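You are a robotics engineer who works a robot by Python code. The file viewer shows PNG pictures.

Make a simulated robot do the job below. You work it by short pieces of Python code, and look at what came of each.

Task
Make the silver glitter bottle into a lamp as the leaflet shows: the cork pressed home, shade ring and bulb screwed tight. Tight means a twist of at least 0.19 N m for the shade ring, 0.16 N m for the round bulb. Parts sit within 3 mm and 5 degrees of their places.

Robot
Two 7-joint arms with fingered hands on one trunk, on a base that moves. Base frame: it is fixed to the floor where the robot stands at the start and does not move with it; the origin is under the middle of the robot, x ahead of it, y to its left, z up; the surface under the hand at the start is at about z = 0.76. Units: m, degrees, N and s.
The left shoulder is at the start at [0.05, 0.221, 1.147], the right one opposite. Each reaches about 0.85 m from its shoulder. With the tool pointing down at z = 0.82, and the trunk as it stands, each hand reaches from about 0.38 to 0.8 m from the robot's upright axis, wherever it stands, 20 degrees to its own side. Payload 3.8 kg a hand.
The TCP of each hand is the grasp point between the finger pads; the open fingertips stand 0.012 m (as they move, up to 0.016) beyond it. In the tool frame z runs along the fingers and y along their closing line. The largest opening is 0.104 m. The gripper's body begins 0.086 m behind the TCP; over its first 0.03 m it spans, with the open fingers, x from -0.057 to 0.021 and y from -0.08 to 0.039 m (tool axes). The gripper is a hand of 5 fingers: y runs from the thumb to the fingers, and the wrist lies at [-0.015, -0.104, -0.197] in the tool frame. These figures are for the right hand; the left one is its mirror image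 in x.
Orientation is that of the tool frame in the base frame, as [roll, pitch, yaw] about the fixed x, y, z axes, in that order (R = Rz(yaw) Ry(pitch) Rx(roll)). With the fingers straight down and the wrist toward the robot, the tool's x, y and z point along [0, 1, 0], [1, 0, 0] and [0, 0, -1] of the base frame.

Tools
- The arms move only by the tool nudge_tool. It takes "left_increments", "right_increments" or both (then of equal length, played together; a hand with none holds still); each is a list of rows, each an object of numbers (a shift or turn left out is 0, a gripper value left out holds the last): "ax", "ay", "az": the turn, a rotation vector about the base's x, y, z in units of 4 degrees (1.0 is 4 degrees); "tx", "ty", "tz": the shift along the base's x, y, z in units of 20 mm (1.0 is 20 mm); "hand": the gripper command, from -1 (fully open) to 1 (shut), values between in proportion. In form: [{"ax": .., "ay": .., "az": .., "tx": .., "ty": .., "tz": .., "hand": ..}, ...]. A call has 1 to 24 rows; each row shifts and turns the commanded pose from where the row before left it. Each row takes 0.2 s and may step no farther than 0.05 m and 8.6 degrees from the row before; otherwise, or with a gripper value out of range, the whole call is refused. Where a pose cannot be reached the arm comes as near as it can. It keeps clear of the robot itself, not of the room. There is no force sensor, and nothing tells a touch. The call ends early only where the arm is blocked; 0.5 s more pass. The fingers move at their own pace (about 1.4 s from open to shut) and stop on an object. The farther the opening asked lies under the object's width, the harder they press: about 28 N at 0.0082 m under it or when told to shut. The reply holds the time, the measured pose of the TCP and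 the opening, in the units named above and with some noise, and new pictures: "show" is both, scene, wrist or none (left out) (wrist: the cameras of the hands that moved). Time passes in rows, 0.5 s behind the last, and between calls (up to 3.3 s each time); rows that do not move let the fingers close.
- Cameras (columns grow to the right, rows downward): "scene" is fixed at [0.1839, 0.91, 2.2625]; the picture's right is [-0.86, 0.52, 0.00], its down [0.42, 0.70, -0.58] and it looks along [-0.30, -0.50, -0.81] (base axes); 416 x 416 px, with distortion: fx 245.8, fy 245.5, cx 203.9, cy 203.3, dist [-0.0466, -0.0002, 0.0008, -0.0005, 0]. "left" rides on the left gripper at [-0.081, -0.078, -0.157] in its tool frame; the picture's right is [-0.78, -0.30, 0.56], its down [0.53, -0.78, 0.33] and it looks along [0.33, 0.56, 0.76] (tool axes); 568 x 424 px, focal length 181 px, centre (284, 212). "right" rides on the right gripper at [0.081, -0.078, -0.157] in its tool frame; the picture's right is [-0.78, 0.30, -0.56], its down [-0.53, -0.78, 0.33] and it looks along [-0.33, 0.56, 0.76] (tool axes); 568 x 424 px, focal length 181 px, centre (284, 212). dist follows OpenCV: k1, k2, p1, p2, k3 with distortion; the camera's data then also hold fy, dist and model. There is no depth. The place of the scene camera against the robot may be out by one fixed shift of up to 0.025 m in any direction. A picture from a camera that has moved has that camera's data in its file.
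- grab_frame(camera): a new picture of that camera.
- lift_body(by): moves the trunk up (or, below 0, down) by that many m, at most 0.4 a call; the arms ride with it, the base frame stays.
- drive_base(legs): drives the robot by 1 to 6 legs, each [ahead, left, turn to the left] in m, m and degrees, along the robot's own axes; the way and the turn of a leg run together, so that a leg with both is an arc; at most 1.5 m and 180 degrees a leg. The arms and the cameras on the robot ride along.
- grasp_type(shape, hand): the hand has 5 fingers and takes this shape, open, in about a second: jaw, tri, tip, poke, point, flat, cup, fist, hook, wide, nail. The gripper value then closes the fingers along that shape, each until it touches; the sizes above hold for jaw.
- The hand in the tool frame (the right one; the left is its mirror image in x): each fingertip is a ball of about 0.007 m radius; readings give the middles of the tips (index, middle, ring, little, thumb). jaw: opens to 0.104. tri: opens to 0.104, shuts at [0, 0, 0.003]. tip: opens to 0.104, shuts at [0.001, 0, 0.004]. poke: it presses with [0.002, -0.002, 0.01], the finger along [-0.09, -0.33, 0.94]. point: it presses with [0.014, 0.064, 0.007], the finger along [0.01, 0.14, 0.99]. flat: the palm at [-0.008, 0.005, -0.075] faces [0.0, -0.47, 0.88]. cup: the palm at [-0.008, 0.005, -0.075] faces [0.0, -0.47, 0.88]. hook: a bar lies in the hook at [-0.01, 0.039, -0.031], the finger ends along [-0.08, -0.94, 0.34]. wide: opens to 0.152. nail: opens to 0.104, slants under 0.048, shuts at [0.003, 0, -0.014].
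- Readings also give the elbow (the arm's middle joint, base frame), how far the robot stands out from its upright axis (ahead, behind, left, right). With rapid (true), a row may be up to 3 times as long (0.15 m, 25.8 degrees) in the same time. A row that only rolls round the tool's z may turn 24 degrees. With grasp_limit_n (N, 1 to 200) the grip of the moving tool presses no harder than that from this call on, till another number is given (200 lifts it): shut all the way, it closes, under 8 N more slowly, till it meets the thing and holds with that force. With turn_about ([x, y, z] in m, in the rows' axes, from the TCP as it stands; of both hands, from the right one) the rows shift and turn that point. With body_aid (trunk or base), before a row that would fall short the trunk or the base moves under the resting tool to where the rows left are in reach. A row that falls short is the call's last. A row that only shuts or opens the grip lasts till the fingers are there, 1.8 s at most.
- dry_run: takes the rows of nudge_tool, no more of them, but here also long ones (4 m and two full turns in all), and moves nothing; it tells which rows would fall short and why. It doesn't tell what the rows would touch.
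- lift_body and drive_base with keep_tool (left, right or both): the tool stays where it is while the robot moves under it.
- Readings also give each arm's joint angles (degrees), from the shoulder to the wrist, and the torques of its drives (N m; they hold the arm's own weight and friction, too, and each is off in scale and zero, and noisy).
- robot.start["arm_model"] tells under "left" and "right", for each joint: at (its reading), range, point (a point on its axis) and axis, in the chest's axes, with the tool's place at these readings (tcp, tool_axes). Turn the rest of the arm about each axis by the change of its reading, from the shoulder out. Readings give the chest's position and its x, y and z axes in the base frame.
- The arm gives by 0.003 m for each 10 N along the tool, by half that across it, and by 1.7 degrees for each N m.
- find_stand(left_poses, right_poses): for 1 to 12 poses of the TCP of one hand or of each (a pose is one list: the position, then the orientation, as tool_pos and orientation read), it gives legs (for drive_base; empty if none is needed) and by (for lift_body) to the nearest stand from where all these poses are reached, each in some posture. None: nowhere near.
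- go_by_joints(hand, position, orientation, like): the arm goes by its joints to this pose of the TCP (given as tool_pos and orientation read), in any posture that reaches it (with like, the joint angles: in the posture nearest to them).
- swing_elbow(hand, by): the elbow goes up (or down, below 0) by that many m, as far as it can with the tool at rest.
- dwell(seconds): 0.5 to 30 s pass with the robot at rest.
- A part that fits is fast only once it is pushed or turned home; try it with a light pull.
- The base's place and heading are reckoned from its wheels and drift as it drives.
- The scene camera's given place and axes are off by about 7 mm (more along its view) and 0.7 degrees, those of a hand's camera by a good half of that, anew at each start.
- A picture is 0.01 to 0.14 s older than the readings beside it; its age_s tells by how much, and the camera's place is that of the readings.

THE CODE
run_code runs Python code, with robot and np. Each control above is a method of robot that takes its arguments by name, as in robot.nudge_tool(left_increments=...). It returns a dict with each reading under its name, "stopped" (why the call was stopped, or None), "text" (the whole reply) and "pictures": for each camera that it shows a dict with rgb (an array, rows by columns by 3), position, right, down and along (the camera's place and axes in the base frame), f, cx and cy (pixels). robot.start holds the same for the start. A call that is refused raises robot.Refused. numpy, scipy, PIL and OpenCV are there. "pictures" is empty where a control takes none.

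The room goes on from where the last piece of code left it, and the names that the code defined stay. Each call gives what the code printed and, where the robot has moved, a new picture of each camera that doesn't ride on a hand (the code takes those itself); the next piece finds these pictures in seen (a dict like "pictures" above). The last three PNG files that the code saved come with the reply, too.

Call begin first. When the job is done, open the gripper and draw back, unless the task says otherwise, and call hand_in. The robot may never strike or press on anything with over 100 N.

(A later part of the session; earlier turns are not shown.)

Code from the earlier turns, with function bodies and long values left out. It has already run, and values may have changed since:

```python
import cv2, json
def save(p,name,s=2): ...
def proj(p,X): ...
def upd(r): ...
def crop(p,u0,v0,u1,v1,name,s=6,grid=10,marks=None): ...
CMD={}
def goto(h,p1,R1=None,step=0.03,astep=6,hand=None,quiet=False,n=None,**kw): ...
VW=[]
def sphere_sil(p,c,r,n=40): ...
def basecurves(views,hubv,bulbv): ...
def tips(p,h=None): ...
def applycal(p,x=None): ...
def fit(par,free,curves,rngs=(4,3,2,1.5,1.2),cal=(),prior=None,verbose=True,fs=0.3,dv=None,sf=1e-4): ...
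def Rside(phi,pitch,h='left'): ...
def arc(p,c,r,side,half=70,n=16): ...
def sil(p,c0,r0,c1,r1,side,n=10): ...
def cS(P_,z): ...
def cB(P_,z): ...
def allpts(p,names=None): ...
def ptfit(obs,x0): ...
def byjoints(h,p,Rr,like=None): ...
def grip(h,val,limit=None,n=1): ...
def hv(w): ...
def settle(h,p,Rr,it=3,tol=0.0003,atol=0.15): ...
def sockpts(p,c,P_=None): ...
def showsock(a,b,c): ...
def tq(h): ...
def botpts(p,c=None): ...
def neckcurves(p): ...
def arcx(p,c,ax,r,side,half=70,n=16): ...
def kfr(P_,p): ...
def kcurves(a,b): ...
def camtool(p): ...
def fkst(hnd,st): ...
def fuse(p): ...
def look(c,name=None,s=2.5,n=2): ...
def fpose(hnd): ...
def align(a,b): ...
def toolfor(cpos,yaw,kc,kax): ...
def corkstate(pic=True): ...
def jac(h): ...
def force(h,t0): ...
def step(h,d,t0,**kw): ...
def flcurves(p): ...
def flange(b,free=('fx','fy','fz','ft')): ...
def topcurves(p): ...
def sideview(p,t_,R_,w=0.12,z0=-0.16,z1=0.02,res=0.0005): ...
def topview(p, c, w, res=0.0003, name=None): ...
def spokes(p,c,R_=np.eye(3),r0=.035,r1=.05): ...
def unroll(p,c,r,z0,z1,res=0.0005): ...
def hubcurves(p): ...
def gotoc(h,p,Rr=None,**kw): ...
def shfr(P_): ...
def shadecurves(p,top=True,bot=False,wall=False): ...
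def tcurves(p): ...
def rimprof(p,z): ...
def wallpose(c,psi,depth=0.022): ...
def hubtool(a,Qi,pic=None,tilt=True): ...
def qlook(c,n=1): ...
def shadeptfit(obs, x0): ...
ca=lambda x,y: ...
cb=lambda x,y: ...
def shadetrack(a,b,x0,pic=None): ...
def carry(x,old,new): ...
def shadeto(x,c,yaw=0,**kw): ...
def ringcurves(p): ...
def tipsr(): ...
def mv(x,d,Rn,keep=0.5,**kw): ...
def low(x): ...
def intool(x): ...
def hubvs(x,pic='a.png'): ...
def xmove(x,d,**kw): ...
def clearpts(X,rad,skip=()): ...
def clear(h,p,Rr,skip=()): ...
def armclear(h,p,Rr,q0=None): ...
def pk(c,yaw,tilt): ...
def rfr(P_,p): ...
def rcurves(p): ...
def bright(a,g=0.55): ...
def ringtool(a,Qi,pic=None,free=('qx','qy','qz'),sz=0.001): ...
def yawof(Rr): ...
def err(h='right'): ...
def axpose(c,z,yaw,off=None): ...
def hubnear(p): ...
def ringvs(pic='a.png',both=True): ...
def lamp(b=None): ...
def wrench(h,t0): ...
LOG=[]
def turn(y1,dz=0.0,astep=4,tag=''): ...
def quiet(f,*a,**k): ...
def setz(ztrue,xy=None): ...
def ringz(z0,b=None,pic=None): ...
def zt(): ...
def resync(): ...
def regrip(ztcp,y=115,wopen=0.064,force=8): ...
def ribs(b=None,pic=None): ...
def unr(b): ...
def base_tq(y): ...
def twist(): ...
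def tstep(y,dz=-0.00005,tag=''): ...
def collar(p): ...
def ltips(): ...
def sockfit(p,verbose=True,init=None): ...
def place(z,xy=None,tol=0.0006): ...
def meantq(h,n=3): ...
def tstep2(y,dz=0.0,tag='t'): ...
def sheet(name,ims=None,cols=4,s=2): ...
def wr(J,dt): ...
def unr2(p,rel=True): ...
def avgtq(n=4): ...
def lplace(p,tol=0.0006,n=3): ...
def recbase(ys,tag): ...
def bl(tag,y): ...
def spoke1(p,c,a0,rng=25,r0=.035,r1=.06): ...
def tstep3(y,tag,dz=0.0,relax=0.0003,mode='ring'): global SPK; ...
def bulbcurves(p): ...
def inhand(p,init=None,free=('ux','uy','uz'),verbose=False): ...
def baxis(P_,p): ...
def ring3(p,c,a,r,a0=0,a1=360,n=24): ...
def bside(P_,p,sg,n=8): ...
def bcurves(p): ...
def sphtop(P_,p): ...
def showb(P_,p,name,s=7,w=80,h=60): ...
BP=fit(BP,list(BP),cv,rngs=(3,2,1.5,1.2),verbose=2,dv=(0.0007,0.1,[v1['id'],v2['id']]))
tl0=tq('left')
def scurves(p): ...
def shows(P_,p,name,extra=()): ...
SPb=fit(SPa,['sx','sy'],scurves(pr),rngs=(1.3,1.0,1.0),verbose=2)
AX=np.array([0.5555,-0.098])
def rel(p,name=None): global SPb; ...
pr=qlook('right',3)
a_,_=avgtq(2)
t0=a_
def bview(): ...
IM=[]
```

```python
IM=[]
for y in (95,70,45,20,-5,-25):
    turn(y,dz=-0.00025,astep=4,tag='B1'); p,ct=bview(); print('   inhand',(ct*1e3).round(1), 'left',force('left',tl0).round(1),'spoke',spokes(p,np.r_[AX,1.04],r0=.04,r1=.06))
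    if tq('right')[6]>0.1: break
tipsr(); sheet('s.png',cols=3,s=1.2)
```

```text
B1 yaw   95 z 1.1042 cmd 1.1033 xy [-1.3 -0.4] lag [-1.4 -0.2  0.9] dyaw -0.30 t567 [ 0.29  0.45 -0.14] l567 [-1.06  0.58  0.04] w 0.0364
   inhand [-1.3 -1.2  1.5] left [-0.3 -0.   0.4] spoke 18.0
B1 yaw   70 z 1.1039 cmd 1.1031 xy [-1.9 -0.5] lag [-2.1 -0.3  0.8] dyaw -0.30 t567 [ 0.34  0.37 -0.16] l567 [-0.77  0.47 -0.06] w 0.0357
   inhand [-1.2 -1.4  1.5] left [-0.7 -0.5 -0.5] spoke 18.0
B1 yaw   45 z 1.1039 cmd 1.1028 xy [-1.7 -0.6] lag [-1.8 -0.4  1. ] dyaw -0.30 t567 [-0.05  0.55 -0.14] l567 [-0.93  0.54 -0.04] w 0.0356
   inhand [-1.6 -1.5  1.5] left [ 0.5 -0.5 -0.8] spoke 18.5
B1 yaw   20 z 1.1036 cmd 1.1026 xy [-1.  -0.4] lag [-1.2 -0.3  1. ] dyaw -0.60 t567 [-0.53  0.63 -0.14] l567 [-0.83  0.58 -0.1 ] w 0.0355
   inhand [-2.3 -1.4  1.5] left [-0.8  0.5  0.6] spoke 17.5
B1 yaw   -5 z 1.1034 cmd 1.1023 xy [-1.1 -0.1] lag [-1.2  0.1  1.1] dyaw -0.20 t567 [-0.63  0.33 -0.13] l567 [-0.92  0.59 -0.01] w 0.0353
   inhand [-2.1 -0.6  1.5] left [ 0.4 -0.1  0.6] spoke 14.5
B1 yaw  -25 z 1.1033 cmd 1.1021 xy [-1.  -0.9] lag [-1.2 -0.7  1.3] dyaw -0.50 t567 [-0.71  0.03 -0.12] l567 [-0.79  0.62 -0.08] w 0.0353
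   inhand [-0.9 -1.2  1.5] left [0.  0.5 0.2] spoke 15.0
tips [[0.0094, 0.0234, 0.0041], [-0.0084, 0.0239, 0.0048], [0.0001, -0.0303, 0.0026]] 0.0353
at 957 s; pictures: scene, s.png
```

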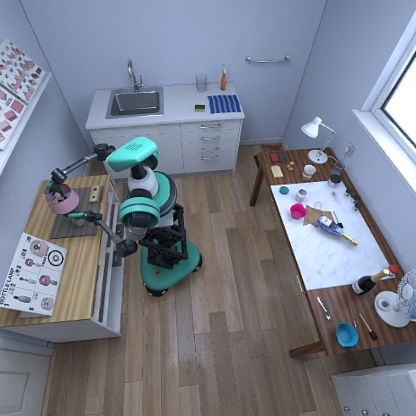

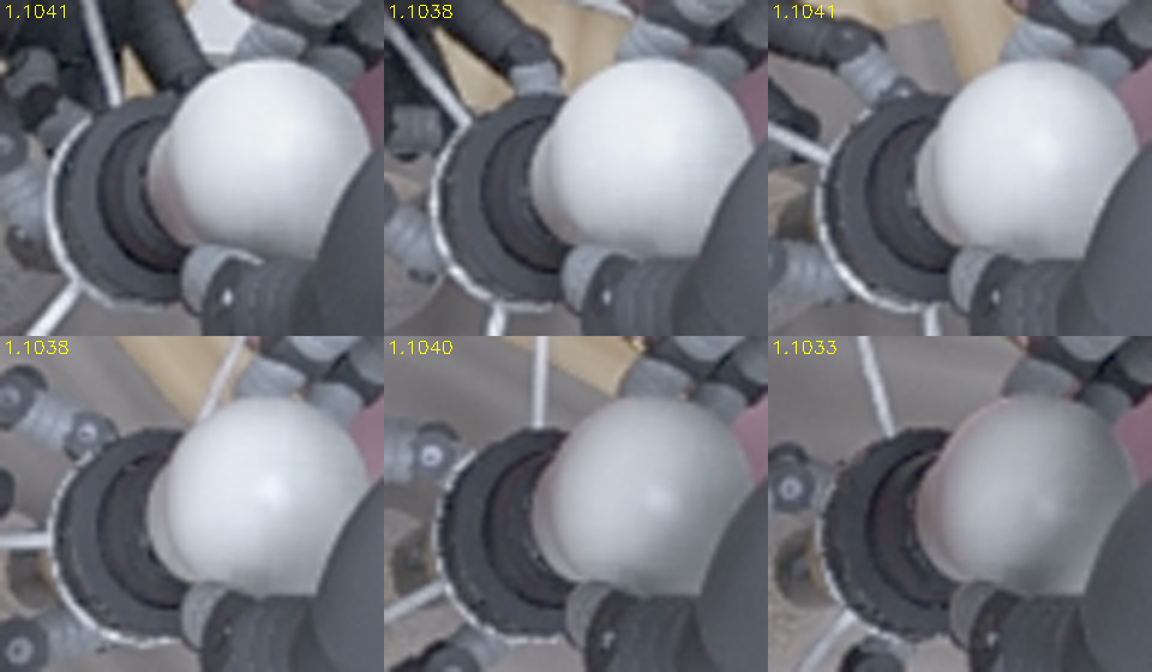

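```python
t0,_=avgtq(2); print(t0)
for i in range(3):
    e,F=step('right',np.array([0,0,0.001]),t0); print(fpose('right')[0][2], force('left',tl0).round(1))
    if F[2]>6: break
p,ct=bview(); print(ct*1e3)
```

```text
[22.235  0.655  9.195  2.525 -0.605  0.12  -0.14 ]
cmd z 1.1031 lag [-1.4 -0.8  0.2] F [-0.   0.   0.1] w 0.0353 [22.33  0.6   9.15  2.56 -0.6   0.11 -0.12]
1.1033159506974544 [ 1.4 -0.2  0.1]
cmd z 1.1041 lag [-1.2 -1.4 -0.9] F [ 1.3 -0.3  1. ] w 0.0355 [22.75  1.54  9.98  2.27 -0.93  0.25 -0.1 ]
1.103198848955468 [-0.6  0.5  0.4]
cmd z 1.1051 lag [-0.5 -1.7 -1.3] F [ 0.3 -0.5  5.2] w 0.0355 [24.96  1.47 11.36  2.8  -1.2   0.23 -0.08]
1.1037601285954899 [-0.3  0.7 -0.3]
[-0.7976 -1.2471  1.4934]
at 960 s; pictures: scene
```

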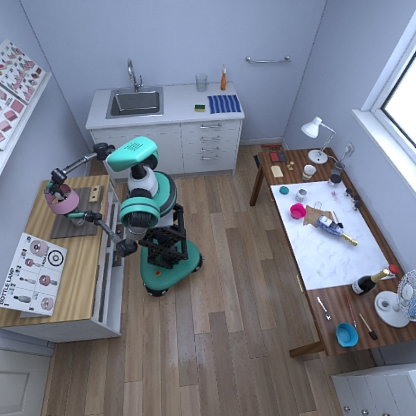

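```python
goto('right',CMD['right'][0]+[0,0,-0.002],step=0.002,quiet=True)
IM=[]; bview()
quiet(grip,'right',1,limit=3,n=1); quiet(grip,'right',hv(0.056)); tipsr()
p=qlook('right',2); p_,ct=bview(); 
def bulbpos(p,z,verbose=False):
    P_=fit(dict(ux=AX[0],uy=AX[1],uz=z,ur=0.0233),['ux','uy'],bulbcurves(p),rngs=(3,2,1.5,1.2),verbose=verbose); return np.array([P_['ux'],P_['uy']])
print(bulbpos(p,1.102)); rel(p)
resync(); quiet(turn,45,dz=0.0,astep=7); LOG.pop(); pb=qlook('right',2); bview()
quiet(turn,115,dz=0.0,astep=7); LOG.pop(); pc_=qlook('right',2); bview()
UB=fit(dict(ux=AX[0],uy=AX[1],uz=1.102,ur=0.0233),['ux','uy','uz'],bulbcurves(p)+bulbcurves(pb)+bulbcurves(pc_),rngs=(3,2,1.5,1.2),verbose=2)
rel(pb); rel(pc_); sheet('s.png',cols=2,s=1.6)
```

```text
tips [[0.0097, 0.0352, 0.0039], [-0.0093, 0.0355, 0.0049], [0.0003, -0.0361, 0.0032]] 0.0556
[ 0.555  -0.0992]
sock 0.5555 -0.0992 end [ 0.5546 -0.099   1.058 ] d [-0.9  0.2]
sph/255 n17 0.29 -0.07 | sph/257 n24 0.30 +0.07 | sph/259 n22 0.21 -0.19
all med 0.285 {'ux': 0.5545, 'uy': -0.0988, 'uz': 1.1032} {}
sock 0.5566 -0.0997 end [ 0.5545 -0.0989  1.0586] d [-2.1  0.8]
sock 0.5551 -0.0973 end [ 0.5541 -0.0987  1.0584] d [-0.9 -1.4]
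at 973 s; pictures: scene, s.png
```

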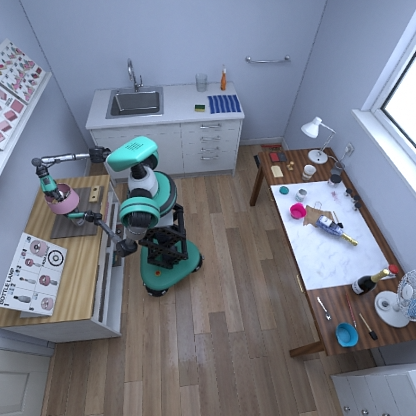

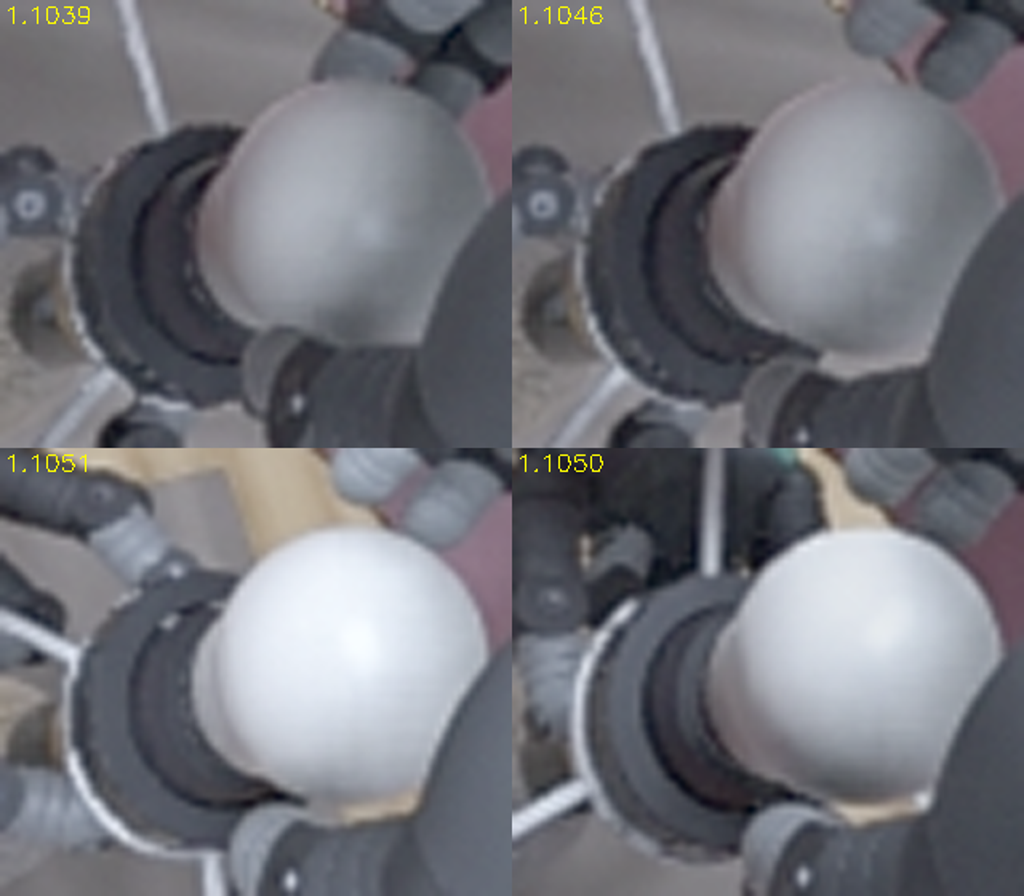

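```python
AX=np.array([0.555,-0.0988]); A0=np.r_[AX,0]; RC=np.array([-0.0008,-0.0013,0])
BZ=1.102
def bgrip(force=7):
    place(BZ+0.0025); quiet(grip,'right',1,limit=3,n=3); quiet(grip,'right',1,limit=force,n=2)
    t_,R_=fpose('right'); print('grip z %.4f'%t_[2],'xy',(((t_+R_@RC)[:2]-AX)*1e3).round(1),'tq',tq('right')); tipsr(); return t_[2]
def bstroke(tag,ys=(90,65,40,15,-5,-25),lim=-0.02):
    y0=yawof(CMD['right'][1])
    for y in ys:
        turn(y,dz=-0.0033*(y0-y)/360,astep=5,tag=tag); y0=y
        if tq('right')[6]>lim: print('torque rises'); return False
    return True
def bback(y=115):
    global BZ
    quiet(grip,'right',1,limit=3,n=1); quiet(grip,'right',hv(0.058)); ps=[qlook('right',1)]
    resync(); quiet(turn,(y+yawof(CMD['right'][1]))/2,astep=8); LOG.pop(); ps.append(qlook('right',1))
    quiet(turn,y,astep=8); LOG.pop(); ps.append(qlook('right',1))
    UB=fit(dict(ux=AX[0],uy=AX[1],uz=BZ-0.001,ur=0.0233),['ux','uy','uz'],sum([bulbcurves(p) for p in ps],[]),rngs=(3,2,1.5,1.2),verbose=1)
    im=bright(ps[-1],0.6)['rgb'][215:285,225:305].copy(); IM.append(cv2.resize(im,None,fx=4,fy=4,interpolation=cv2.INTER_CUBIC))
    print('spoke',spokes(ps[-1],np.r_[AX,1.04],r0=.04,r1=.06),end=' '); ltips()
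    return UB
IM=[]
for k in (2,3):
    z0=bgrip(); ok=bstroke('B%d'%k); z1=fpose('right')[0][2]
    if not ok: break
    BZ-=0.0012; UB=bback()
sheet('s.png',cols=2,s=1.6)
```

```text
grip z 1.1040 xy [-0.1 -0.7] tq [24.86  1.11  6.7   3.89  0.73  0.22 -0.17]
tips [[0.0086, 0.0247, 0.0041], [-0.0093, 0.0259, 0.0043], [0.0004, -0.0293, 0.0031]] 0.0387
B2 yaw   90 z 1.1039 cmd 1.1038 xy [-0.1 -0.7] lag [-0.5  0.   0.1] dyaw -0.70 t567 [ 0.42  0.62 -0.14] l567 [-0.99  0.63 -0.05] w 0.0368
B2 yaw   65 z 1.1035 cmd 1.1035 xy [-0.5 -1.1] lag [-0.8 -0.4 -0. ] dyaw -0.60 t567 [ 0.24  0.59 -0.13] l567 [-0.82  0.67 -0.04] w 0.0372
B2 yaw   40 z 1.1032 cmd 1.1033 xy [ 0.5 -0.4] lag [ 0.2  0.3 -0.1] dyaw -0.70 t567 [-0.52  0.79 -0.14] l567 [-1.12  0.82  0.01] w 0.0362
B2 yaw   15 z 1.1035 cmd 1.1031 xy [0.1 0.2] lag [-0.2  0.9  0.5] dyaw -0.60 t567 [-0.87  0.55 -0.13] l567 [-0.95  0.8   0.01] w 0.0368
B2 yaw   -5 z 1.1040 cmd 1.1029 xy [0.4 0.6] lag [0.  1.3 1.1] dyaw -0.40 t567 [-1.16  0.51 -0.13] l567 [-1.02  0.75  0.01] w 0.0368
B2 yaw  -25 z 1.1039 cmd 1.1027 xy [ 0.9 -0.1] lag [0.5 0.6 1.2] dyaw -0.60 t567 [-1.14  0.23 -0.11] l567 [-0.93  0.71 -0.09] w 0.0357
all med 0.191 {'ux': 0.5545, 'uy': -0.0995, 'uz': 1.1026} {}
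spoke 16.0   z 1.0226 r 0.0215 az 39.0;  z 1.0058 r 0.0210 az 25.1;  z 1.0143 r 0.0227 az -145.1; w 0.0283
grip z 1.1021 xy [-0.6 -0.8] tq [27.16  1.73  7.25  3.53  0.66 -0.13 -0.13]
tips [[0.0084, 0.0231, 0.0043], [-0.0087, 0.0242, 0.0038], [0.0, -0.0305, 0.0037]] 0.0357
B3 yaw   90 z 1.1028 cmd 1.1029 xy [0.1 0.4] lag [-0.1 -0.6 -0.2] dyaw -0.60 t567 [ 0.77  0.36 -0.07] l567 [-0.86  0.81 -0.05] w 0.0353
B3 yaw   65 z 1.1025 cmd 1.1027 xy [-0.3  0.1] lag [-0.5 -1.  -0.2] dyaw -0.50 t567 [ 0.57  0.69 -0.12] l567 [-0.84  0.69  0.01] w 0.0356
B3 yaw   40 z 1.1024 cmd 1.1025 xy [-0.4  0.6] lag [-0.6 -0.4 -0.1] dyaw -0.60 t567 [ 0.06  1.04 -0.07] l567 [-0.78  0.44 -0.13] w 0.0355
B3 yaw   15 z 1.1021 cmd 1.1022 xy [-0.5 -0.6] lag [-0.7 -1.6 -0.2] dyaw -0.60 t567 [-0.66  0.9  -0.1 ] l567 [-0.83  0.54 -0.12] w 0.0355
B3 yaw   -5 z 1.1023 cmd 1.1021 xy [-0.9 -0.4] lag [-1.1 -1.4  0.3] dyaw -0.40 t567 [-1.17  0.58 -0.08] l567 [-0.85  0.69 -0.1 ] w 0.0349
B3 yaw  -25 z 1.1024 cmd 1.1019 xy [-0.4  0.4] lag [-0.6 -0.7  0.6] dyaw -0.30 t567 [-1.09  0.29 -0.06] l567 [-0.86  0.51 -0.18] w 0.0352
all med 0.242 {'ux': 0.553, 'uy': -0.0985, 'uz': 1.1} {}
spoke 15.5   z 1.0232 r 0.0203 az 40.2;  z 1.0074 r 0.0203 az 25.2;  z 1.0146 r 0.0229 az -146.8; w 0.0291
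at 1016 s; pictures: scene, s.png
```

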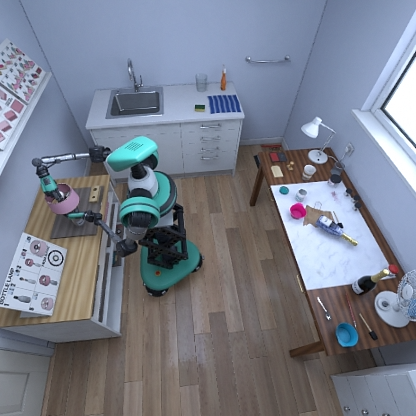

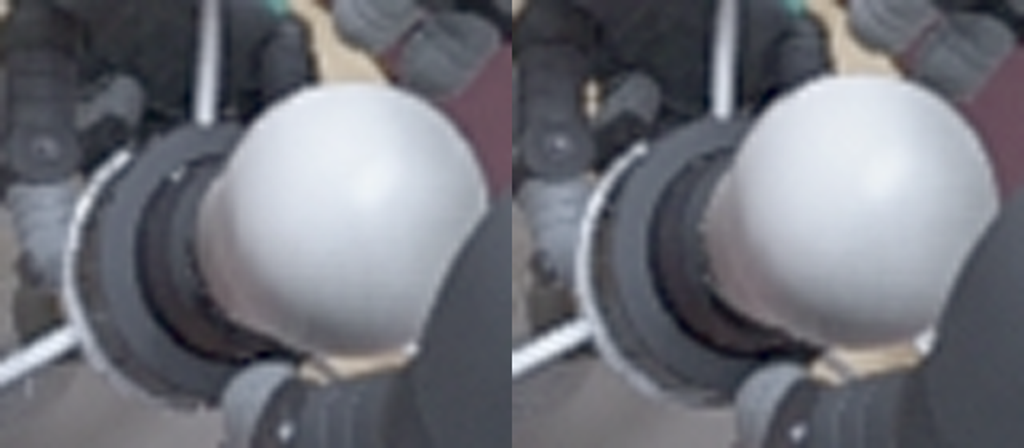

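```python
def bheight(p,z0,name=None):
    dn=np.array([0,0,-1.])
    cv=scurves(p)[1:]+[('sph',p,lambda P_,p:sphere_sil(p,np.array([P_['sx'],P_['sy'],P_['uz']]),0.0233),0,True),
        ('sh',p,lambda P_,p:ring3(p,np.array([P_['sx'],P_['sy'],P_['uz']-BP['L1']]),dn,BP['r1'],-60,60),0,False)]
    P_=fit(dict(SPb,sx=AX[0],sy=AX[1],uz=z0),['sx','sy'],cv[1:3],rngs=(2,1.5,1.0),verbose=0)
    P_=fit(P_,['sx','sy','uz'],cv,rngs=(1.5,1.2,1.0),verbose=0)
    if name: crop(bright(p,0.6),230,215,310,285,name,12,marks=np.vstack([proj(p,c_[2](P_,p)) for c_ in cv]))
    return np.array([P_['sx'],P_['sy'],P_['uz']])
vs=[v for v in VW if v['cam']=='right']
for p in vs[-18:]:
    print(p['id'],'%.0f'%yawof(p['tool'][1]),p['st']['right_width'],bheight(p,1.102).round(4))
bheight(vs[-1],1.1,'r.png')
```

```text
249 45 0.0356 [ 0.5557 -0.099   1.1002]
250 20 0.0355 [ 0.5553 -0.0994  1.1001]
251 -5 0.0353 [ 0.5553 -0.1005  1.0999]
252 -25 0.0353 [ 0.5546 -0.0998  1.1004]
253 -25 0.0353 [ 0.5554 -0.1009  1.0992]
254 -25 0.0354 [ 0.5553 -0.1003  1.0998]
255 -25 0.0559 [ 0.555  -0.1003  1.1001]
256 -25 0.0559 [ 0.5551 -0.1003  1.1001]
257 44 0.0559 [ 0.5565 -0.0998  1.1018]
258 44 0.0559 [ 0.556  -0.0988  1.0993]
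259 114 0.0559 [ 0.5549 -0.0972  1.0993]
260 114 0.0559 [ 0.5549 -0.0972  1.0998]
261 -26 0.0597 [ 0.555  -0.1007  1.0978]
262 44 0.0598 [ 0.5569 -0.0992  1.0979]
263 114 0.0598 [ 0.5548 -0.0973  1.0986]
264 -26 0.0602 [ 0.5531 -0.1007  1.0956]
265 44 0.0602 [ 0.5552 -0.098   1.0962]
266 115 0.0602 [ 0.5539 -0.0973  1.0956]
at 1016 s; pictures: r.png
```

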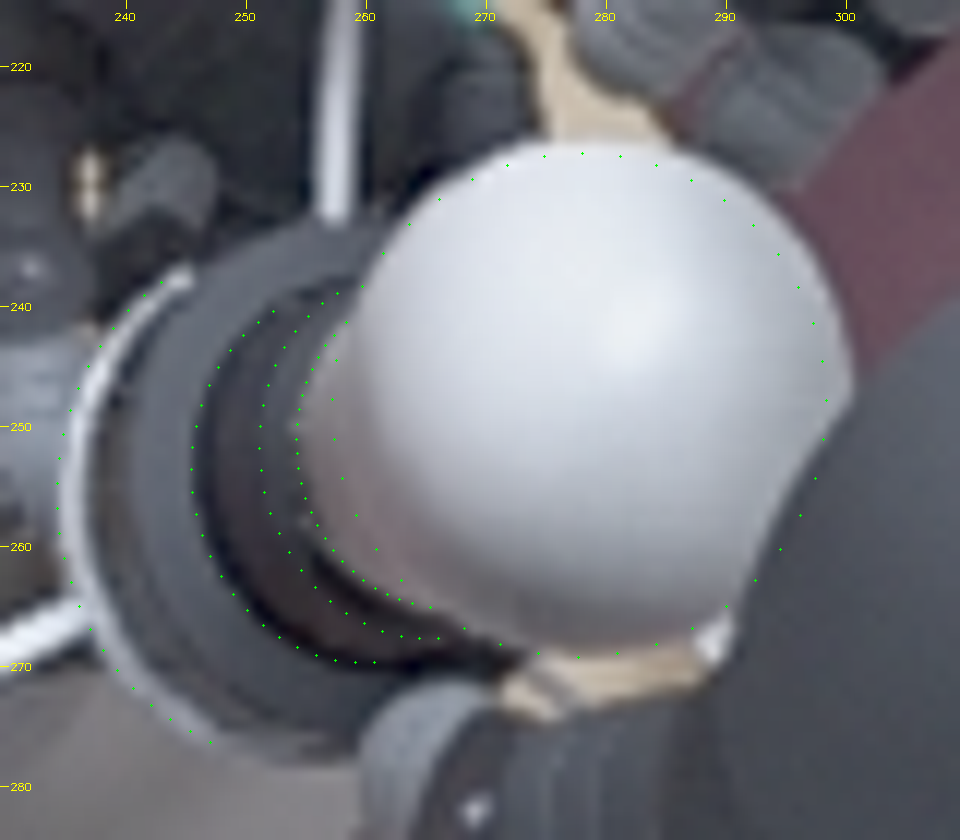

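```python
AX=np.array([0.554,-0.0987]); A0=np.r_[AX,0]; BZ=1.0992
IM=[]
for k in (4,5):
    z0=bgrip(); ok=bstroke('B%d'%k,lim=0.0); z1=fpose('right')[0][2]
    if not ok: break
    BZ-=0.0014; UB=bback(); print([bheight(p,BZ-0.002).round(4) for p in VW[-3:]])
    AX=(AX+np.array([UB['ux'],UB['uy']]))/2; A0=np.r_[AX,0]
if IM: sheet('s.png',cols=2,s=1.6)
```

```text
grip z 1.1022 xy [0.4 0.4] tq [25.66  1.04  6.77  3.29  0.64  0.09 -0.13]
tips [[0.0092, 0.0253, 0.0038], [-0.0088, 0.0239, 0.0041], [0.0001, -0.0292, 0.0034]] 0.0365
B4 yaw   90 z 1.1017 cmd 1.1022 xy [0.3 0.5] lag [ 0.2 -0.2 -0.5] dyaw -0.30 t567 [ 0.51  0.51 -0.12] l567 [-0.9  0.6 -0.1] w 0.0362
B4 yaw   65 z 1.1013 cmd 1.1020 xy [-0.1  0.9] lag [-0.3  0.1 -0.7] dyaw -0.70 t567 [ 0.38  0.81 -0.08] l567 [-0.92  0.41 -0.1 ] w 0.0370
B4 yaw   40 z 1.1014 cmd 1.1018 xy [-0.3  1. ] lag [-0.5  0.3 -0.3] dyaw -0.30 t567 [ 0.05  0.99 -0.08] l567 [-0.85  0.49 -0.17] w 0.0369
B4 yaw   15 z 1.1017 cmd 1.1015 xy [-0.3  0.6] lag [-0.4 -0.2  0.2] dyaw -0.50 t567 [-0.71  0.86 -0.05] l567 [-0.96  0.37 -0.19] w 0.0362
B4 yaw   -5 z 1.1014 cmd 1.1014 xy [-0.6  0.8] lag [-0.8  0.1  0.1] dyaw -0.40 t567 [-0.88  0.63 -0.05] l567 [-0.9   0.21 -0.16] w 0.0367
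B4 yaw  -25 z 1.1022 cmd 1.1012 xy [-0.4  0.9] lag [-0.6  0.1  1. ] dyaw -0.40 t567 [-1.23  0.4  -0.06] l567 [-0.9   0.22 -0.21] w 0.0367
all med 0.319 {'ux': 0.5525, 'uy': -0.0975, 'uz': 1.1} {}
spoke 15.0   z 1.0222 r 0.0208 az 41.2;  z 1.0054 r 0.0212 az 28.7;  z 1.0138 r 0.0226 az -146.8; w 0.0279
[array([ 0.5539, -0.0996,  1.0938]), array([ 0.5546, -0.0973,  1.0947]), array([ 0.5534, -0.0957,  1.0939])]
grip z 1.0997 xy [-0.3 -0.6] tq [25.15  0.33  6.98  3.68  0.79  0.13 -0.14]
tips [[0.0092, 0.0242, 0.0037], [-0.0097, 0.0246, 0.0036], [0.0007, -0.029, 0.0032]] 0.0376
B5 yaw   90 z 1.0997 cmd 1.0999 xy [-0.8 -0.6] lag [-0.2 -0.3 -0.2] dyaw -0.10 t567 [ 0.64  0.35 -0.07] l567 [-0.92  0.69 -0.1 ] w 0.0371
B5 yaw   65 z 1.0998 cmd 1.0997 xy [-1.4 -0.4] lag [-0.8 -0.1  0.2] dyaw -0.50 t567 [ 0.46  0.68 -0.07] l567 [-0.91  0.63 -0.1 ] w 0.0377
B5 yaw   40 z 1.1007 cmd 1.0994 xy [-0.9 -1.9] lag [-0.3 -1.6  1.2] dyaw -0.40 t567 [-0.18  0.89 -0.09] l567 [-0.8   0.8  -0.14] w 0.0368
B5 yaw   15 z 1.1004 cmd 1.0992 xy [-1.2 -0.7] lag [-0.6 -0.4  1.2] dyaw -0.50 t567 [-0.77  0.58 -0.11] l567 [-0.73  0.8  -0.05] w 0.0373
B5 yaw   -5 z 1.0995 cmd 1.0990 xy [-0.5 -0.6] lag [ 0.1 -0.3  0.5] dyaw -0.30 t567 [-1.06  0.31 -0.11] l567 [-0.81  0.85  0.04] w 0.0373
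B5 yaw  -25 z 1.0995 cmd 1.0988 xy [-0.6 -0.7] lag [-0.  -0.4  0.7] dyaw -0.10 t567 [-1.23 -0.04 -0.1 ] l567 [-0.63  0.76 -0.05] w 0.0381
all med 0.353 {'ux': 0.553, 'uy': -0.0994, 'uz': 1.0981} {}
spoke 15.5   z 1.0224 r 0.0220 az 38.3;  z 1.0062 r 0.0220 az 26.5;  z 1.0144 r 0.0210 az -141.4; w 0.028
[array([ 0.5535, -0.0998,  1.0938]), array([ 0.5555, -0.099 ,  1.0928]), array([ 0.5535, -0.0972,  1.0925])]
at 1059 s; pictures: scene, s.png
```

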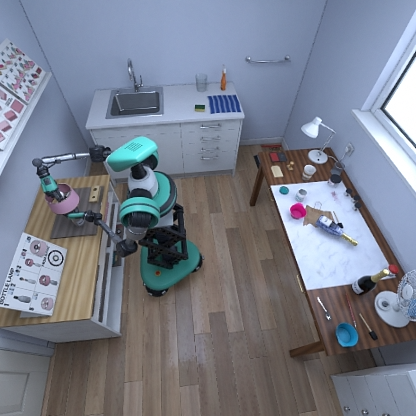

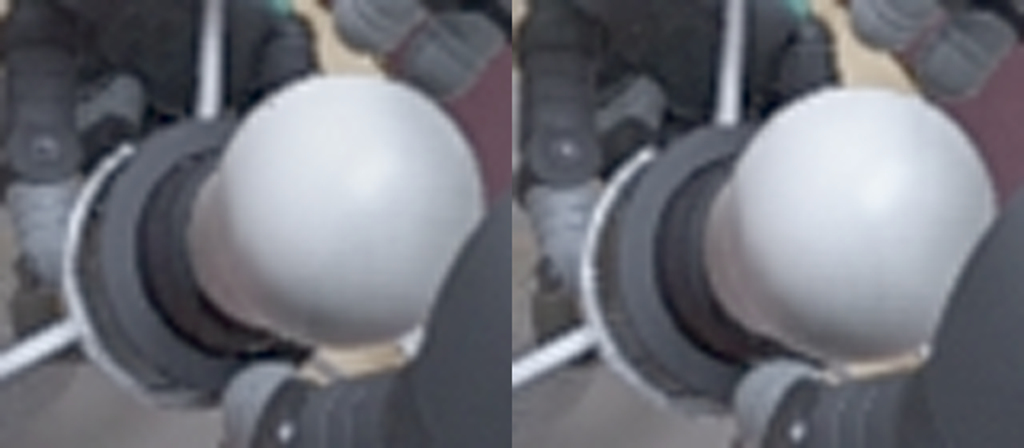

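```python
quiet(grip,'left',1,limit=16,n=3); ltips(); _,tl0=avgtq(2)
def bstroke(tag,ys=(95,75,55,35,15,-5,-25),lim=0.01):
    y0=yawof(CMD['right'][1]); sp0=None
    for y in ys:
        turn(y,dz=-0.0033*(y0-y)/360,astep=5,tag=tag); y0=y; t7=tq('right')[6]
        p=qlook('right',1); t7=(t7+tq('right')[6])/2; sp=spokes(p,np.r_[AX,1.04],r0=.04,r1=.06); sp0=sp if sp0 is None else sp0
        print('      spoke',sp,'t7 %.2f'%t7,'twist %.1f'%twist(),'L',wr(jac('left'),tq('left')-tl0)[[0,1,2,5]].round(2))
        if t7>lim or abs(sp-sp0)>6: print('torque rises'); return False
    return True
IM=[]
for k in (6,7):
    z0=bgrip(); ok=bstroke('B%d'%k); z1=fpose('right')[0][2]
    if not ok: break
    BZ-=0.0013; UB=bback(); print([bheight(p,BZ-0.003).round(4) for p in VW[-3:]])
    AX=(AX+np.array([UB['ux'],UB['uy']]))/2; A0=np.r_[AX,0]
if IM: sheet('s.png',cols=2,s=1.6)
```

```text
z 1.0232 r 0.0222 az 40.4;  z 1.0062 r 0.0223 az 27.8;  z 1.0144 r 0.0206 az -142.7; w 0.0259
grip z 1.0985 xy [0.7 0.1] tq [24.96  0.25  6.68  3.38  0.68  0.01 -0.12]
tips [[0.0095, 0.0243, 0.0034], [-0.0086, 0.0241, 0.0039], [-0.0001, -0.0285, 0.0025]] 0.0369
B6 yaw   95 z 1.0986 cmd 1.0986 xy [0.3 0. ] lag [-0.1 -0.1  0. ] dyaw -0.20 t567 [ 0.75  0.38 -0.09] l567 [-0.94  0.68 -0.07] w 0.0371
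      spoke 15.5 t7 -0.11 twist 0.9 L [-0.11  0.81 -0.03 -0.08]
B6 yaw   75 z 1.0984 cmd 1.0984 xy [-0.3 -0.1] lag [-0.7 -0.2  0.1] dyaw -0.40 t567 [ 0.48  0.41 -0.13] l567 [-0.82  0.73 -0.09] w 0.0372
      spoke 15.0 t7 -0.14 twist -0.9 L [-0.2   1.25  0.05 -0.19]
B6 yaw   55 z 1.0981 cmd 1.0982 xy [-0.6 -0.4] lag [-0.9 -0.4 -0.1] dyaw -0.40 t567 [-0.07  0.66 -0.14] l567 [-0.83  0.69 -0.12] w 0.0368
      spoke 15.0 t7 -0.16 twist 0.2 L [-1.33  1.58  0.38 -0.1 ]
B6 yaw   35 z 1.0979 cmd 1.0980 xy [ 0.1 -1.3] lag [-0.2 -1.4 -0.1] dyaw -0.10 t567 [-0.14  0.93 -0.09] l567 [-0.82  0.59 -0.08] w 0.0375
      spoke 15.0 t7 -0.10 twist -1.2 L [ 1.46 -0.17 -0.44  0.1 ]
B6 yaw   15 z 1.0981 cmd 1.0978 xy [ 0.7 -0.5] lag [ 0.3 -0.6  0.3] dyaw -0.40 t567 [-0.85  0.69 -0.1 ] l567 [-0.78  0.63 -0.02] w 0.0356
      spoke 14.0 t7 -0.12 twist 0.1 L [ 1.08 -0.34 -0.86 -0.02]
B6 yaw   -5 z 1.0980 cmd 1.0977 xy [ 0.  -0.6] lag [-0.3 -0.6  0.4] dyaw -0.50 t567 [-1.    0.41 -0.07] l567 [-0.84  0.6  -0.13] w 0.0360
      spoke 13.5 t7 -0.10 twist 0.1 L [ 0.28  0.49 -0.2  -0.16]
B6 yaw  -25 z 1.0979 cmd 1.0975 xy [0.1 0.2] lag [-0.2  0.1  0.4] dyaw -0.40 t567 [-1.1   0.17 -0.1 ] l567 [-0.86  0.53 -0.11] w 0.0364
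      spoke 14.0 t7 -0.11 twist 0.1 L [ 0.19 -0.01 -0.38 -0.05]
all med 0.297 {'ux': 0.5526, 'uy': -0.0994, 'uz': 1.0971} {}
spoke 14.0   z 1.0216 r 0.0223 az 38.6;  z 1.0037 r 0.0226 az 24.2;  z 1.0131 r 0.0205 az -140.7; w 0.0263
[array([ 0.5536, -0.0996,  1.0924]), array([ 0.5549, -0.099 ,  1.0917]), array([ 0.5539, -0.0958,  1.0911])]
grip z 1.0971 xy [0.4 0.3] tq [25.23  1.13  7.    3.17  0.63  0.03 -0.15]
tips [[0.0095, 0.0238, 0.0038], [-0.0083, 0.0245, 0.004], [0.0012, -0.0287, 0.0028]] 0.0364
B7 yaw   95 z 1.0967 cmd 1.0976 xy [ 0.7 -1.2] lag [ 0.4 -0.8 -0.9] dyaw -0.40 t567 [ 0.43  0.46 -0.11] l567 [-0.88  0.62 -0.07] w 0.0367
      spoke 16.0 t7 -0.14 twist -0.6 L [-0.4   0.38  0.29  0.04]
B7 yaw   75 z 1.0971 cmd 1.0974 xy [ 0.2 -1.8] lag [-0.1 -1.5 -0.3] dyaw -0.40 t567 [ 0.62  0.52 -0.08] l567 [-0.78  0.72 -0.12] w 0.0369
      spoke 15.5 t7 -0.11 twist -1.2 L [-0.59  1.12 -0.73 -0.17]
B7 yaw   55 z 1.0971 cmd 1.0972 xy [-0.4 -1.4] lag [-0.7 -1.1 -0.1] dyaw -0.30 t567 [ 0.26  1.02 -0.06] l567 [-0.73  0.62 -0.08] w 0.0369
      spoke 15.0 t7 -0.08 twist 0.6 L [ 1.14  0.47 -1.05 -0.04]
B7 yaw   35 z 1.0966 cmd 1.0970 xy [ 0.3 -0.5] lag [ 0.  -0.2 -0.5] dyaw -0.30 t567 [-0.45  0.89 -0.1 ] l567 [-0.74  0.77  0.  ] w 0.0369
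      spoke 15.0 t7 -0.12 twist 0.6 L [ 0.79  1.8  -1.01 -0.23]
B7 yaw   15 z 1.0973 cmd 1.0968 xy [-0.9 -1.4] lag [-1.3 -1.1  0.4] dyaw -0.30 t567 [-0.89  0.61 -0.1 ] l567 [-0.65  0.67 -0.09] w 0.0369
      spoke 14.0 t7 -0.12 twist 0.6 L [ 0.51  1.34 -0.56 -0.07]
B7 yaw   -5 z 1.0975 cmd 1.0967 xy [-0.9 -0.9] lag [-1.2 -0.6  0.9] dyaw -0.30 t567 [-0.95  0.27 -0.11] l567 [-0.76  0.69  0.02] w 0.0342
      spoke 12.5 t7 -0.12 twist 0.1 L [ 0.68  0.44 -0.63 -0.  ]
B7 yaw  -25 z 1.0978 cmd 1.0965 xy [-1.2 -0.8] lag [-1.5 -0.5  1.3] dyaw -0.30 t567 [-1.13  0.03 -0.14] l567 [-0.66  0.65 -0.03] w 0.0347
      spoke 13.0 t7 -0.14 twist -1.0 L [ 0.66  1.14 -1.08 -0.14]
all med 0.188 {'ux': 0.5522, 'uy': -0.0999, 'uz': 1.0951} {}
spoke 15.0   z 1.0217 r 0.0222 az 37.4;  z 1.0059 r 0.0229 az 25.8;  z 1.0134 r 0.0206 az -141.2; w 0.0272
[array([ 0.5525, -0.1014,  1.091 ]), array([ 0.5554, -0.0995,  1.0888]), array([ 0.5532, -0.0975,  1.0893])]
at 1110 s; pictures: scene, s.png
```

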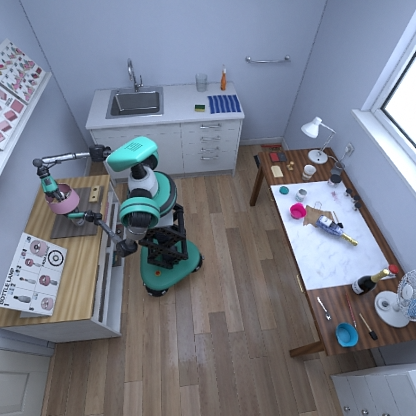

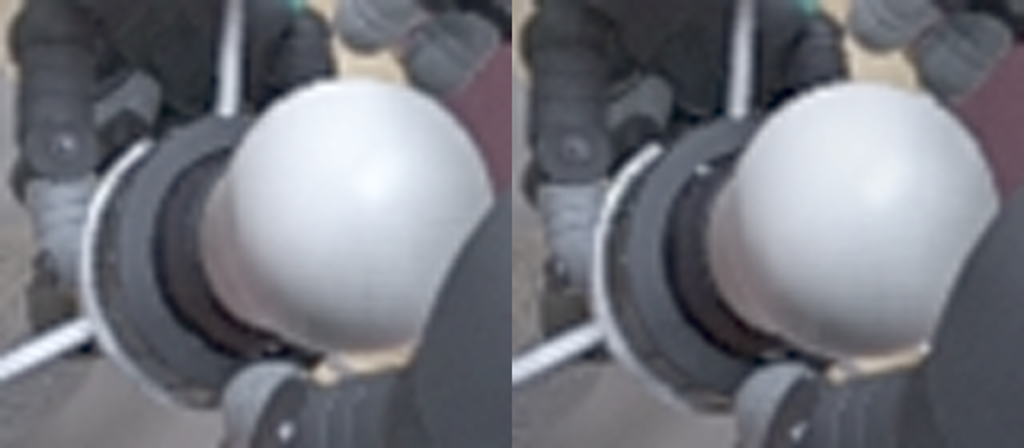

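```python
IM=[]; BZ=1.0938
z0=bgrip(); ok=bstroke('B8',ys=(103,91,79,67,55,43,31,19,7,-5,-15,-25),lim=-0.02); print(ok)
p,ct=bview(); sheet('s.png',cols=1,s=2.5)
```

```text
grip z 1.0958 xy [ 1.4 -1.1] tq [25.89  1.14  7.23  2.89  0.61  0.03 -0.13]
tips [[0.008, 0.0236, 0.0045], [-0.0088, 0.0237, 0.0036], [-0.0002, -0.0299, 0.0033]] 0.0376
B8 yaw  103 z 1.0960 cmd 1.0961 xy [ 0.7 -1.4] lag [ 0.8 -1.1 -0.1] dyaw 0.00 t567 [ 0.58  0.23 -0.11] l567 [-0.85  0.71 -0.06] w 0.0359
      spoke 17.0 t7 -0.12 twist -0.2 L [-0.13  0.93 -0.09 -0.08]
B8 yaw   91 z 1.0953 cmd 1.0960 xy [ 0.8 -0. ] lag [ 1.   0.3 -0.8] dyaw -0.20 t567 [ 0.53  0.22 -0.15] l567 [-0.8   0.86  0.  ] w 0.0359
      spoke 16.0 t7 -0.14 twist -1.1 L [ 0.23  1.46  0.08 -0.11]
B8 yaw   79 z 1.0950 cmd 1.0959 xy [0.9 0.5] lag [ 1.   0.8 -0.9] dyaw -0.00 t567 [ 0.49  0.29 -0.14] l567 [-0.81  0.81  0.06] w 0.0359
      spoke 16.0 t7 -0.14 twist -1.1 L [ 0.53  0.62 -0.68  0.11]
B8 yaw   67 z 1.0953 cmd 1.0958 xy [0.7 0.1] lag [ 0.8  0.4 -0.5] dyaw 0.00 t567 [ 0.53  0.51 -0.11] l567 [-0.66  0.88 -0.04] w 0.0356
      spoke 15.0 t7 -0.12 twist -1.0 L [ 1.23  1.87 -0.79 -0.04]
B8 yaw   55 z 1.0962 cmd 1.0957 xy [ 0.5 -0.2] lag [0.6 0.1 0.5] dyaw -0.40 t567 [ 0.24  0.97 -0.08] l567 [-0.65  0.77 -0.07] w 0.0358
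      spoke 14.5 t7 -0.11 twist -0.8 L [ 1.78  0.58 -0.76  0.1 ]
B8 yaw   43 z 1.0961 cmd 1.0956 xy [0.  0.1] lag [0.2 0.4 0.5] dyaw -0.40 t567 [-0.2   0.91 -0.1 ] l567 [-0.58  0.62 -0.16] w 0.0358
      spoke 14.0 t7 -0.12 twist -0.8 L [ 1.78  1.28 -0.3  -0.21]
B8 yaw   31 z 1.0956 cmd 1.0955 xy [ 0.2 -0. ] lag [0.3 0.3 0.2] dyaw -0.30 t567 [-0.35  1.06 -0.13] l567 [-0.67  0.64 -0.06] w 0.0363
      spoke 13.5 t7 -0.13 twist -0.5 L [ 0.13  1.   -1.49  0.06]
B8 yaw   19 z 1.0958 cmd 1.0954 xy [ 0.9 -0.2] lag [1.  0.1 0.4] dyaw -0.20 t567 [-0.9   0.69 -0.06] l567 [-0.67  0.78  0.  ] w 0.0354
      spoke 13.5 t7 -0.08 twist 0.1 L [ 0.39  2.4  -0.65 -0.11]
B8 yaw    7 z 1.0961 cmd 1.0953 xy [ 1.5 -0.3] lag [1.6 0.  0.8] dyaw 0.00 t567 [-1.13  0.34 -0.06] l567 [-0.69  1.06 -0.04] w 0.0365
      spoke 9.0 t7 -0.08 twist -0.7 L [-0.09  2.7  -0.21  0.  ]
torque rises
False
at 1128 s; pictures: scene, s.png
```

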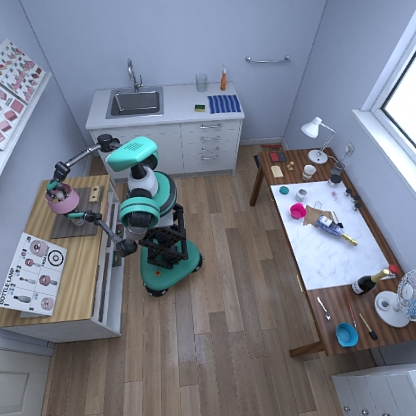

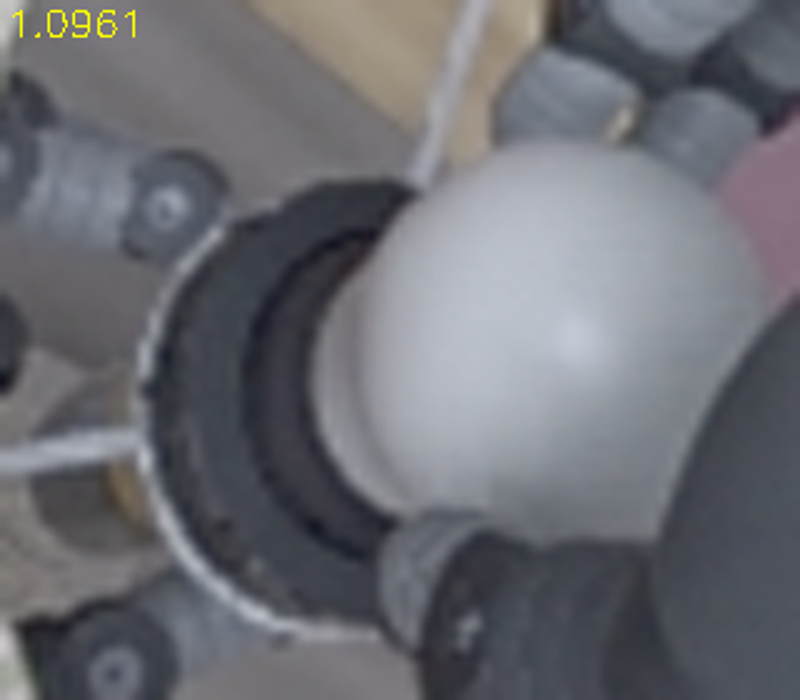

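```python
quiet(grip,'right',1,limit=3,n=1); quiet(grip,'right',hv(0.060))
quiet(grip,'left',1,limit=4,n=2); quiet(grip,'left',hv(0.05)); upd(robot.dwell(seconds=1.0))
ps=[qlook('right',2)]; resync(); quiet(turn,50,astep=8); LOG.pop(); ps.append(qlook('right',2)); quiet(turn,90,astep=8); LOG.pop(); ps.append(qlook('right',2))
UB=fit(dict(ux=AX[0],uy=AX[1],uz=1.093,ur=0.0233),['ux','uy','uz'],sum([bulbcurves(p) for p in ps],[]),rngs=(3,2,1.5,1.2),verbose=2)
hs=np.array([bheight(p,1.09) for p in ps]); print(hs.round(4))
print([spokes(p,[UB['ux'],UB['uy'],1.04],r0=.04,r1=.06) for p in ps])
crop(bright(ps[-1],0.7),190,170,340,320,'r.png',7,marks=proj(ps[-1],sphere_sil(ps[-1],np.array([UB['ux'],UB['uy'],UB['uz']]),.0233)))
```

```text
sph/303 n25 0.52 +0.32 | sph/304 n23 0.21 -0.07 | sph/305 n20 0.15 -0.09
all med 0.265 {'ux': 0.5525, 'uy': -0.1014, 'uz': 1.0957} {}
[[ 0.5553 -0.1029  1.0871]
 [ 0.5564 -0.1004  1.0881]
 [ 0.5552 -0.0978  1.0883]]
[np.float64(12.5), np.float64(15.0), np.float64(14.5)]
at 1140 s; pictures: scene, r.png
```

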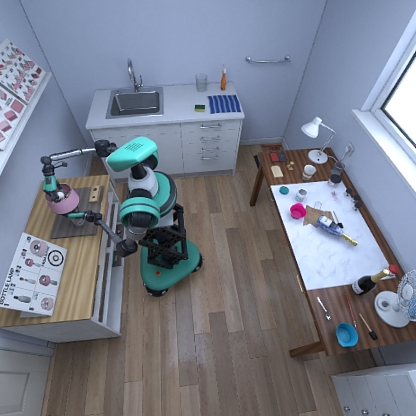

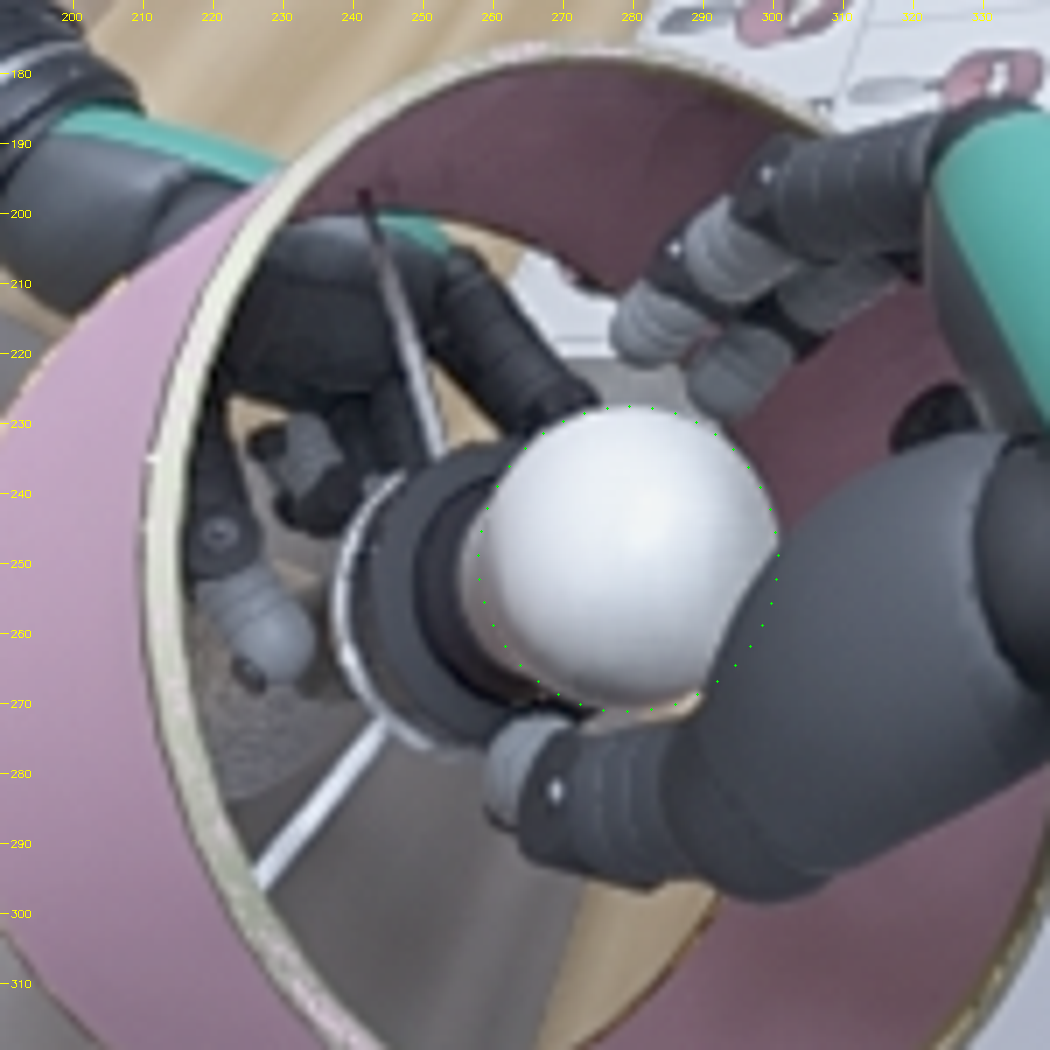

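```python
dn=np.array([0,0,-1.])
def rimcurves(p): return [('rim',p,lambda P_,p:ring3(p,np.array([P_['x'],P_['y'],P_['z']]),dn,P_['r'],-100,125,n=40),0,False)]
def rimfit(ps,free=('x','y','z','r'),init=None,v=1):
    P0=dict(x=AX[0],y=AX[1],z=1.119,r=0.0735) if init is None else dict(init)
    return fit(P0,list(free),sum([rimcurves(p) for p in ps],[]),rngs=(1.5,1.2,1.0,1.0),verbose=v)
R1=rimfit(ps,init=dict(x=0.5524,y=-0.1004,z=1.119,r=0.0735))
p=ps[-1]; crop(p,190,170,340,345,'r.png',6,marks=proj(p,rimcurves(p)[0][2](R1,p)))
old=[VW[i] for i in (255,257,259)]; R0=rimfit(old,init=dict(x=0.5545,y=-0.0988,z=1.119,r=R1['r']))
old=[VW[i] for i in (185,)]; 
R0=rimfit([v for v in VW[184:200] if v['cam']=='right' and v['tool'][0][2]>1.14][-2:],init=dict(x=0.5594,y=-0.1022,z=1.119,r=R1['r']))
```

```text
all med 0.281 {'x': 0.5532, 'y': -0.1015, 'z': 1.1216, 'r': 0.074} {}
all med 0.17 {'x': 0.5551, 'y': -0.1, 'z': 1.1197, 'r': 0.0753} {}
all med 0.166 {'x': 0.5601, 'y': -0.1029, 'z': 1.1187, 'r': 0.0754} {}
at 1140 s; pictures: r.png
```

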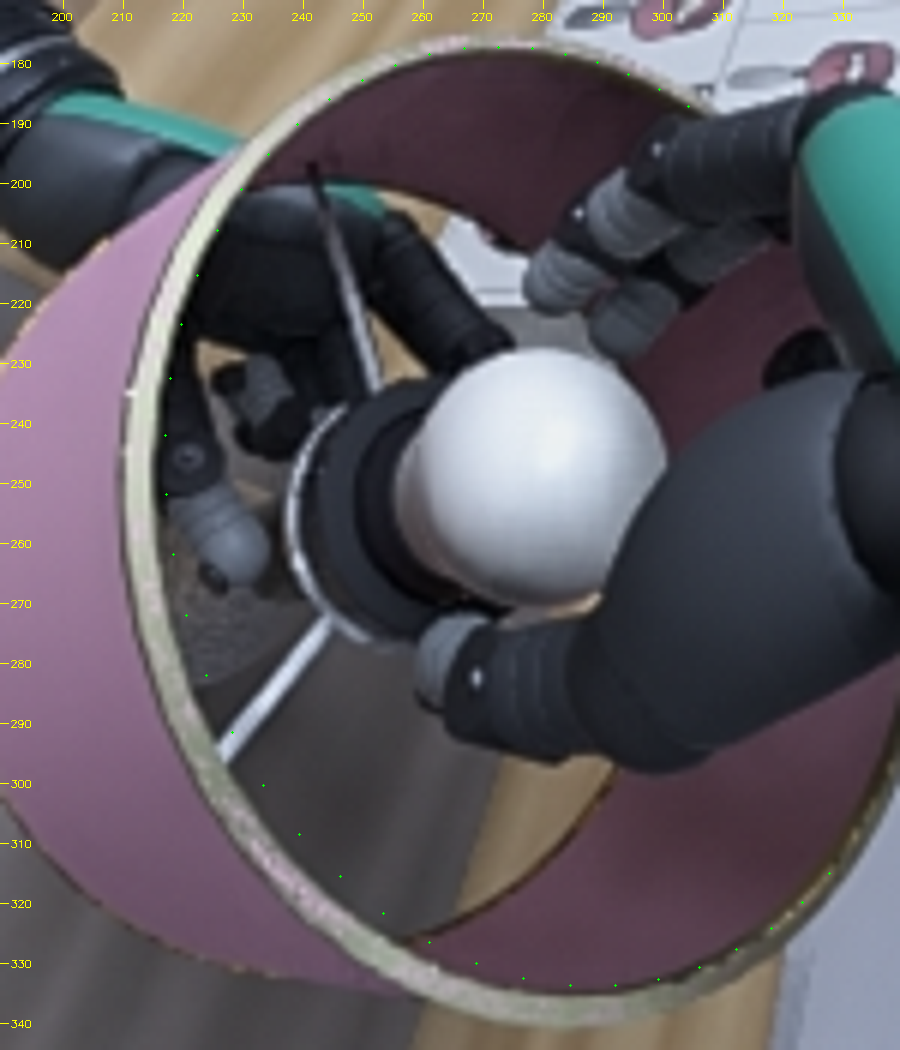

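```python
def rimcurves(p): return [('rim',p,lambda P_,p:ring3(p,np.array([P_['x'],P_['y'],P_['z']]),dn,P_['r'],-105,130,n=48),0,False)]
def rimfit(ps,free=('x','y','z'),init=None,v=1,rngs=(2.5,2,1.5,1.2,1.0)):
    P0=dict(x=AX[0],y=AX[1],z=1.119,r=0.0754) if init is None else dict(init)
    return fit(P0,list(free),sum([rimcurves(p) for p in ps],[]),rngs=rngs,verbose=v)
I0=dict(x=0.5528,y=-0.1012,z=1.1195,r=0.0754)
R1=rimfit(ps,init=I0)
for p in ps: rimfit([p],init=R1)
p=ps[-1]; crop(p,190,170,340,345,'r.png',6,marks=proj(p,rimcurves(p)[0][2](R1,p)))
pl=qlook('left',2); save(pl,'l.png',2)
```

```text
all med 0.32 {'x': 0.5539, 'y': -0.1028, 'z': 1.1217} {}
all med 0.234 {'x': 0.5534, 'y': -0.1028, 'z': 1.1223} {}
all med 0.317 {'x': 0.5537, 'y': -0.1028, 'z': 1.1221} {}
all med 0.266 {'x': 0.5541, 'y': -0.1034, 'z': 1.1222} {}
at 1141 s; pictures: scene, r.png, l.png
```

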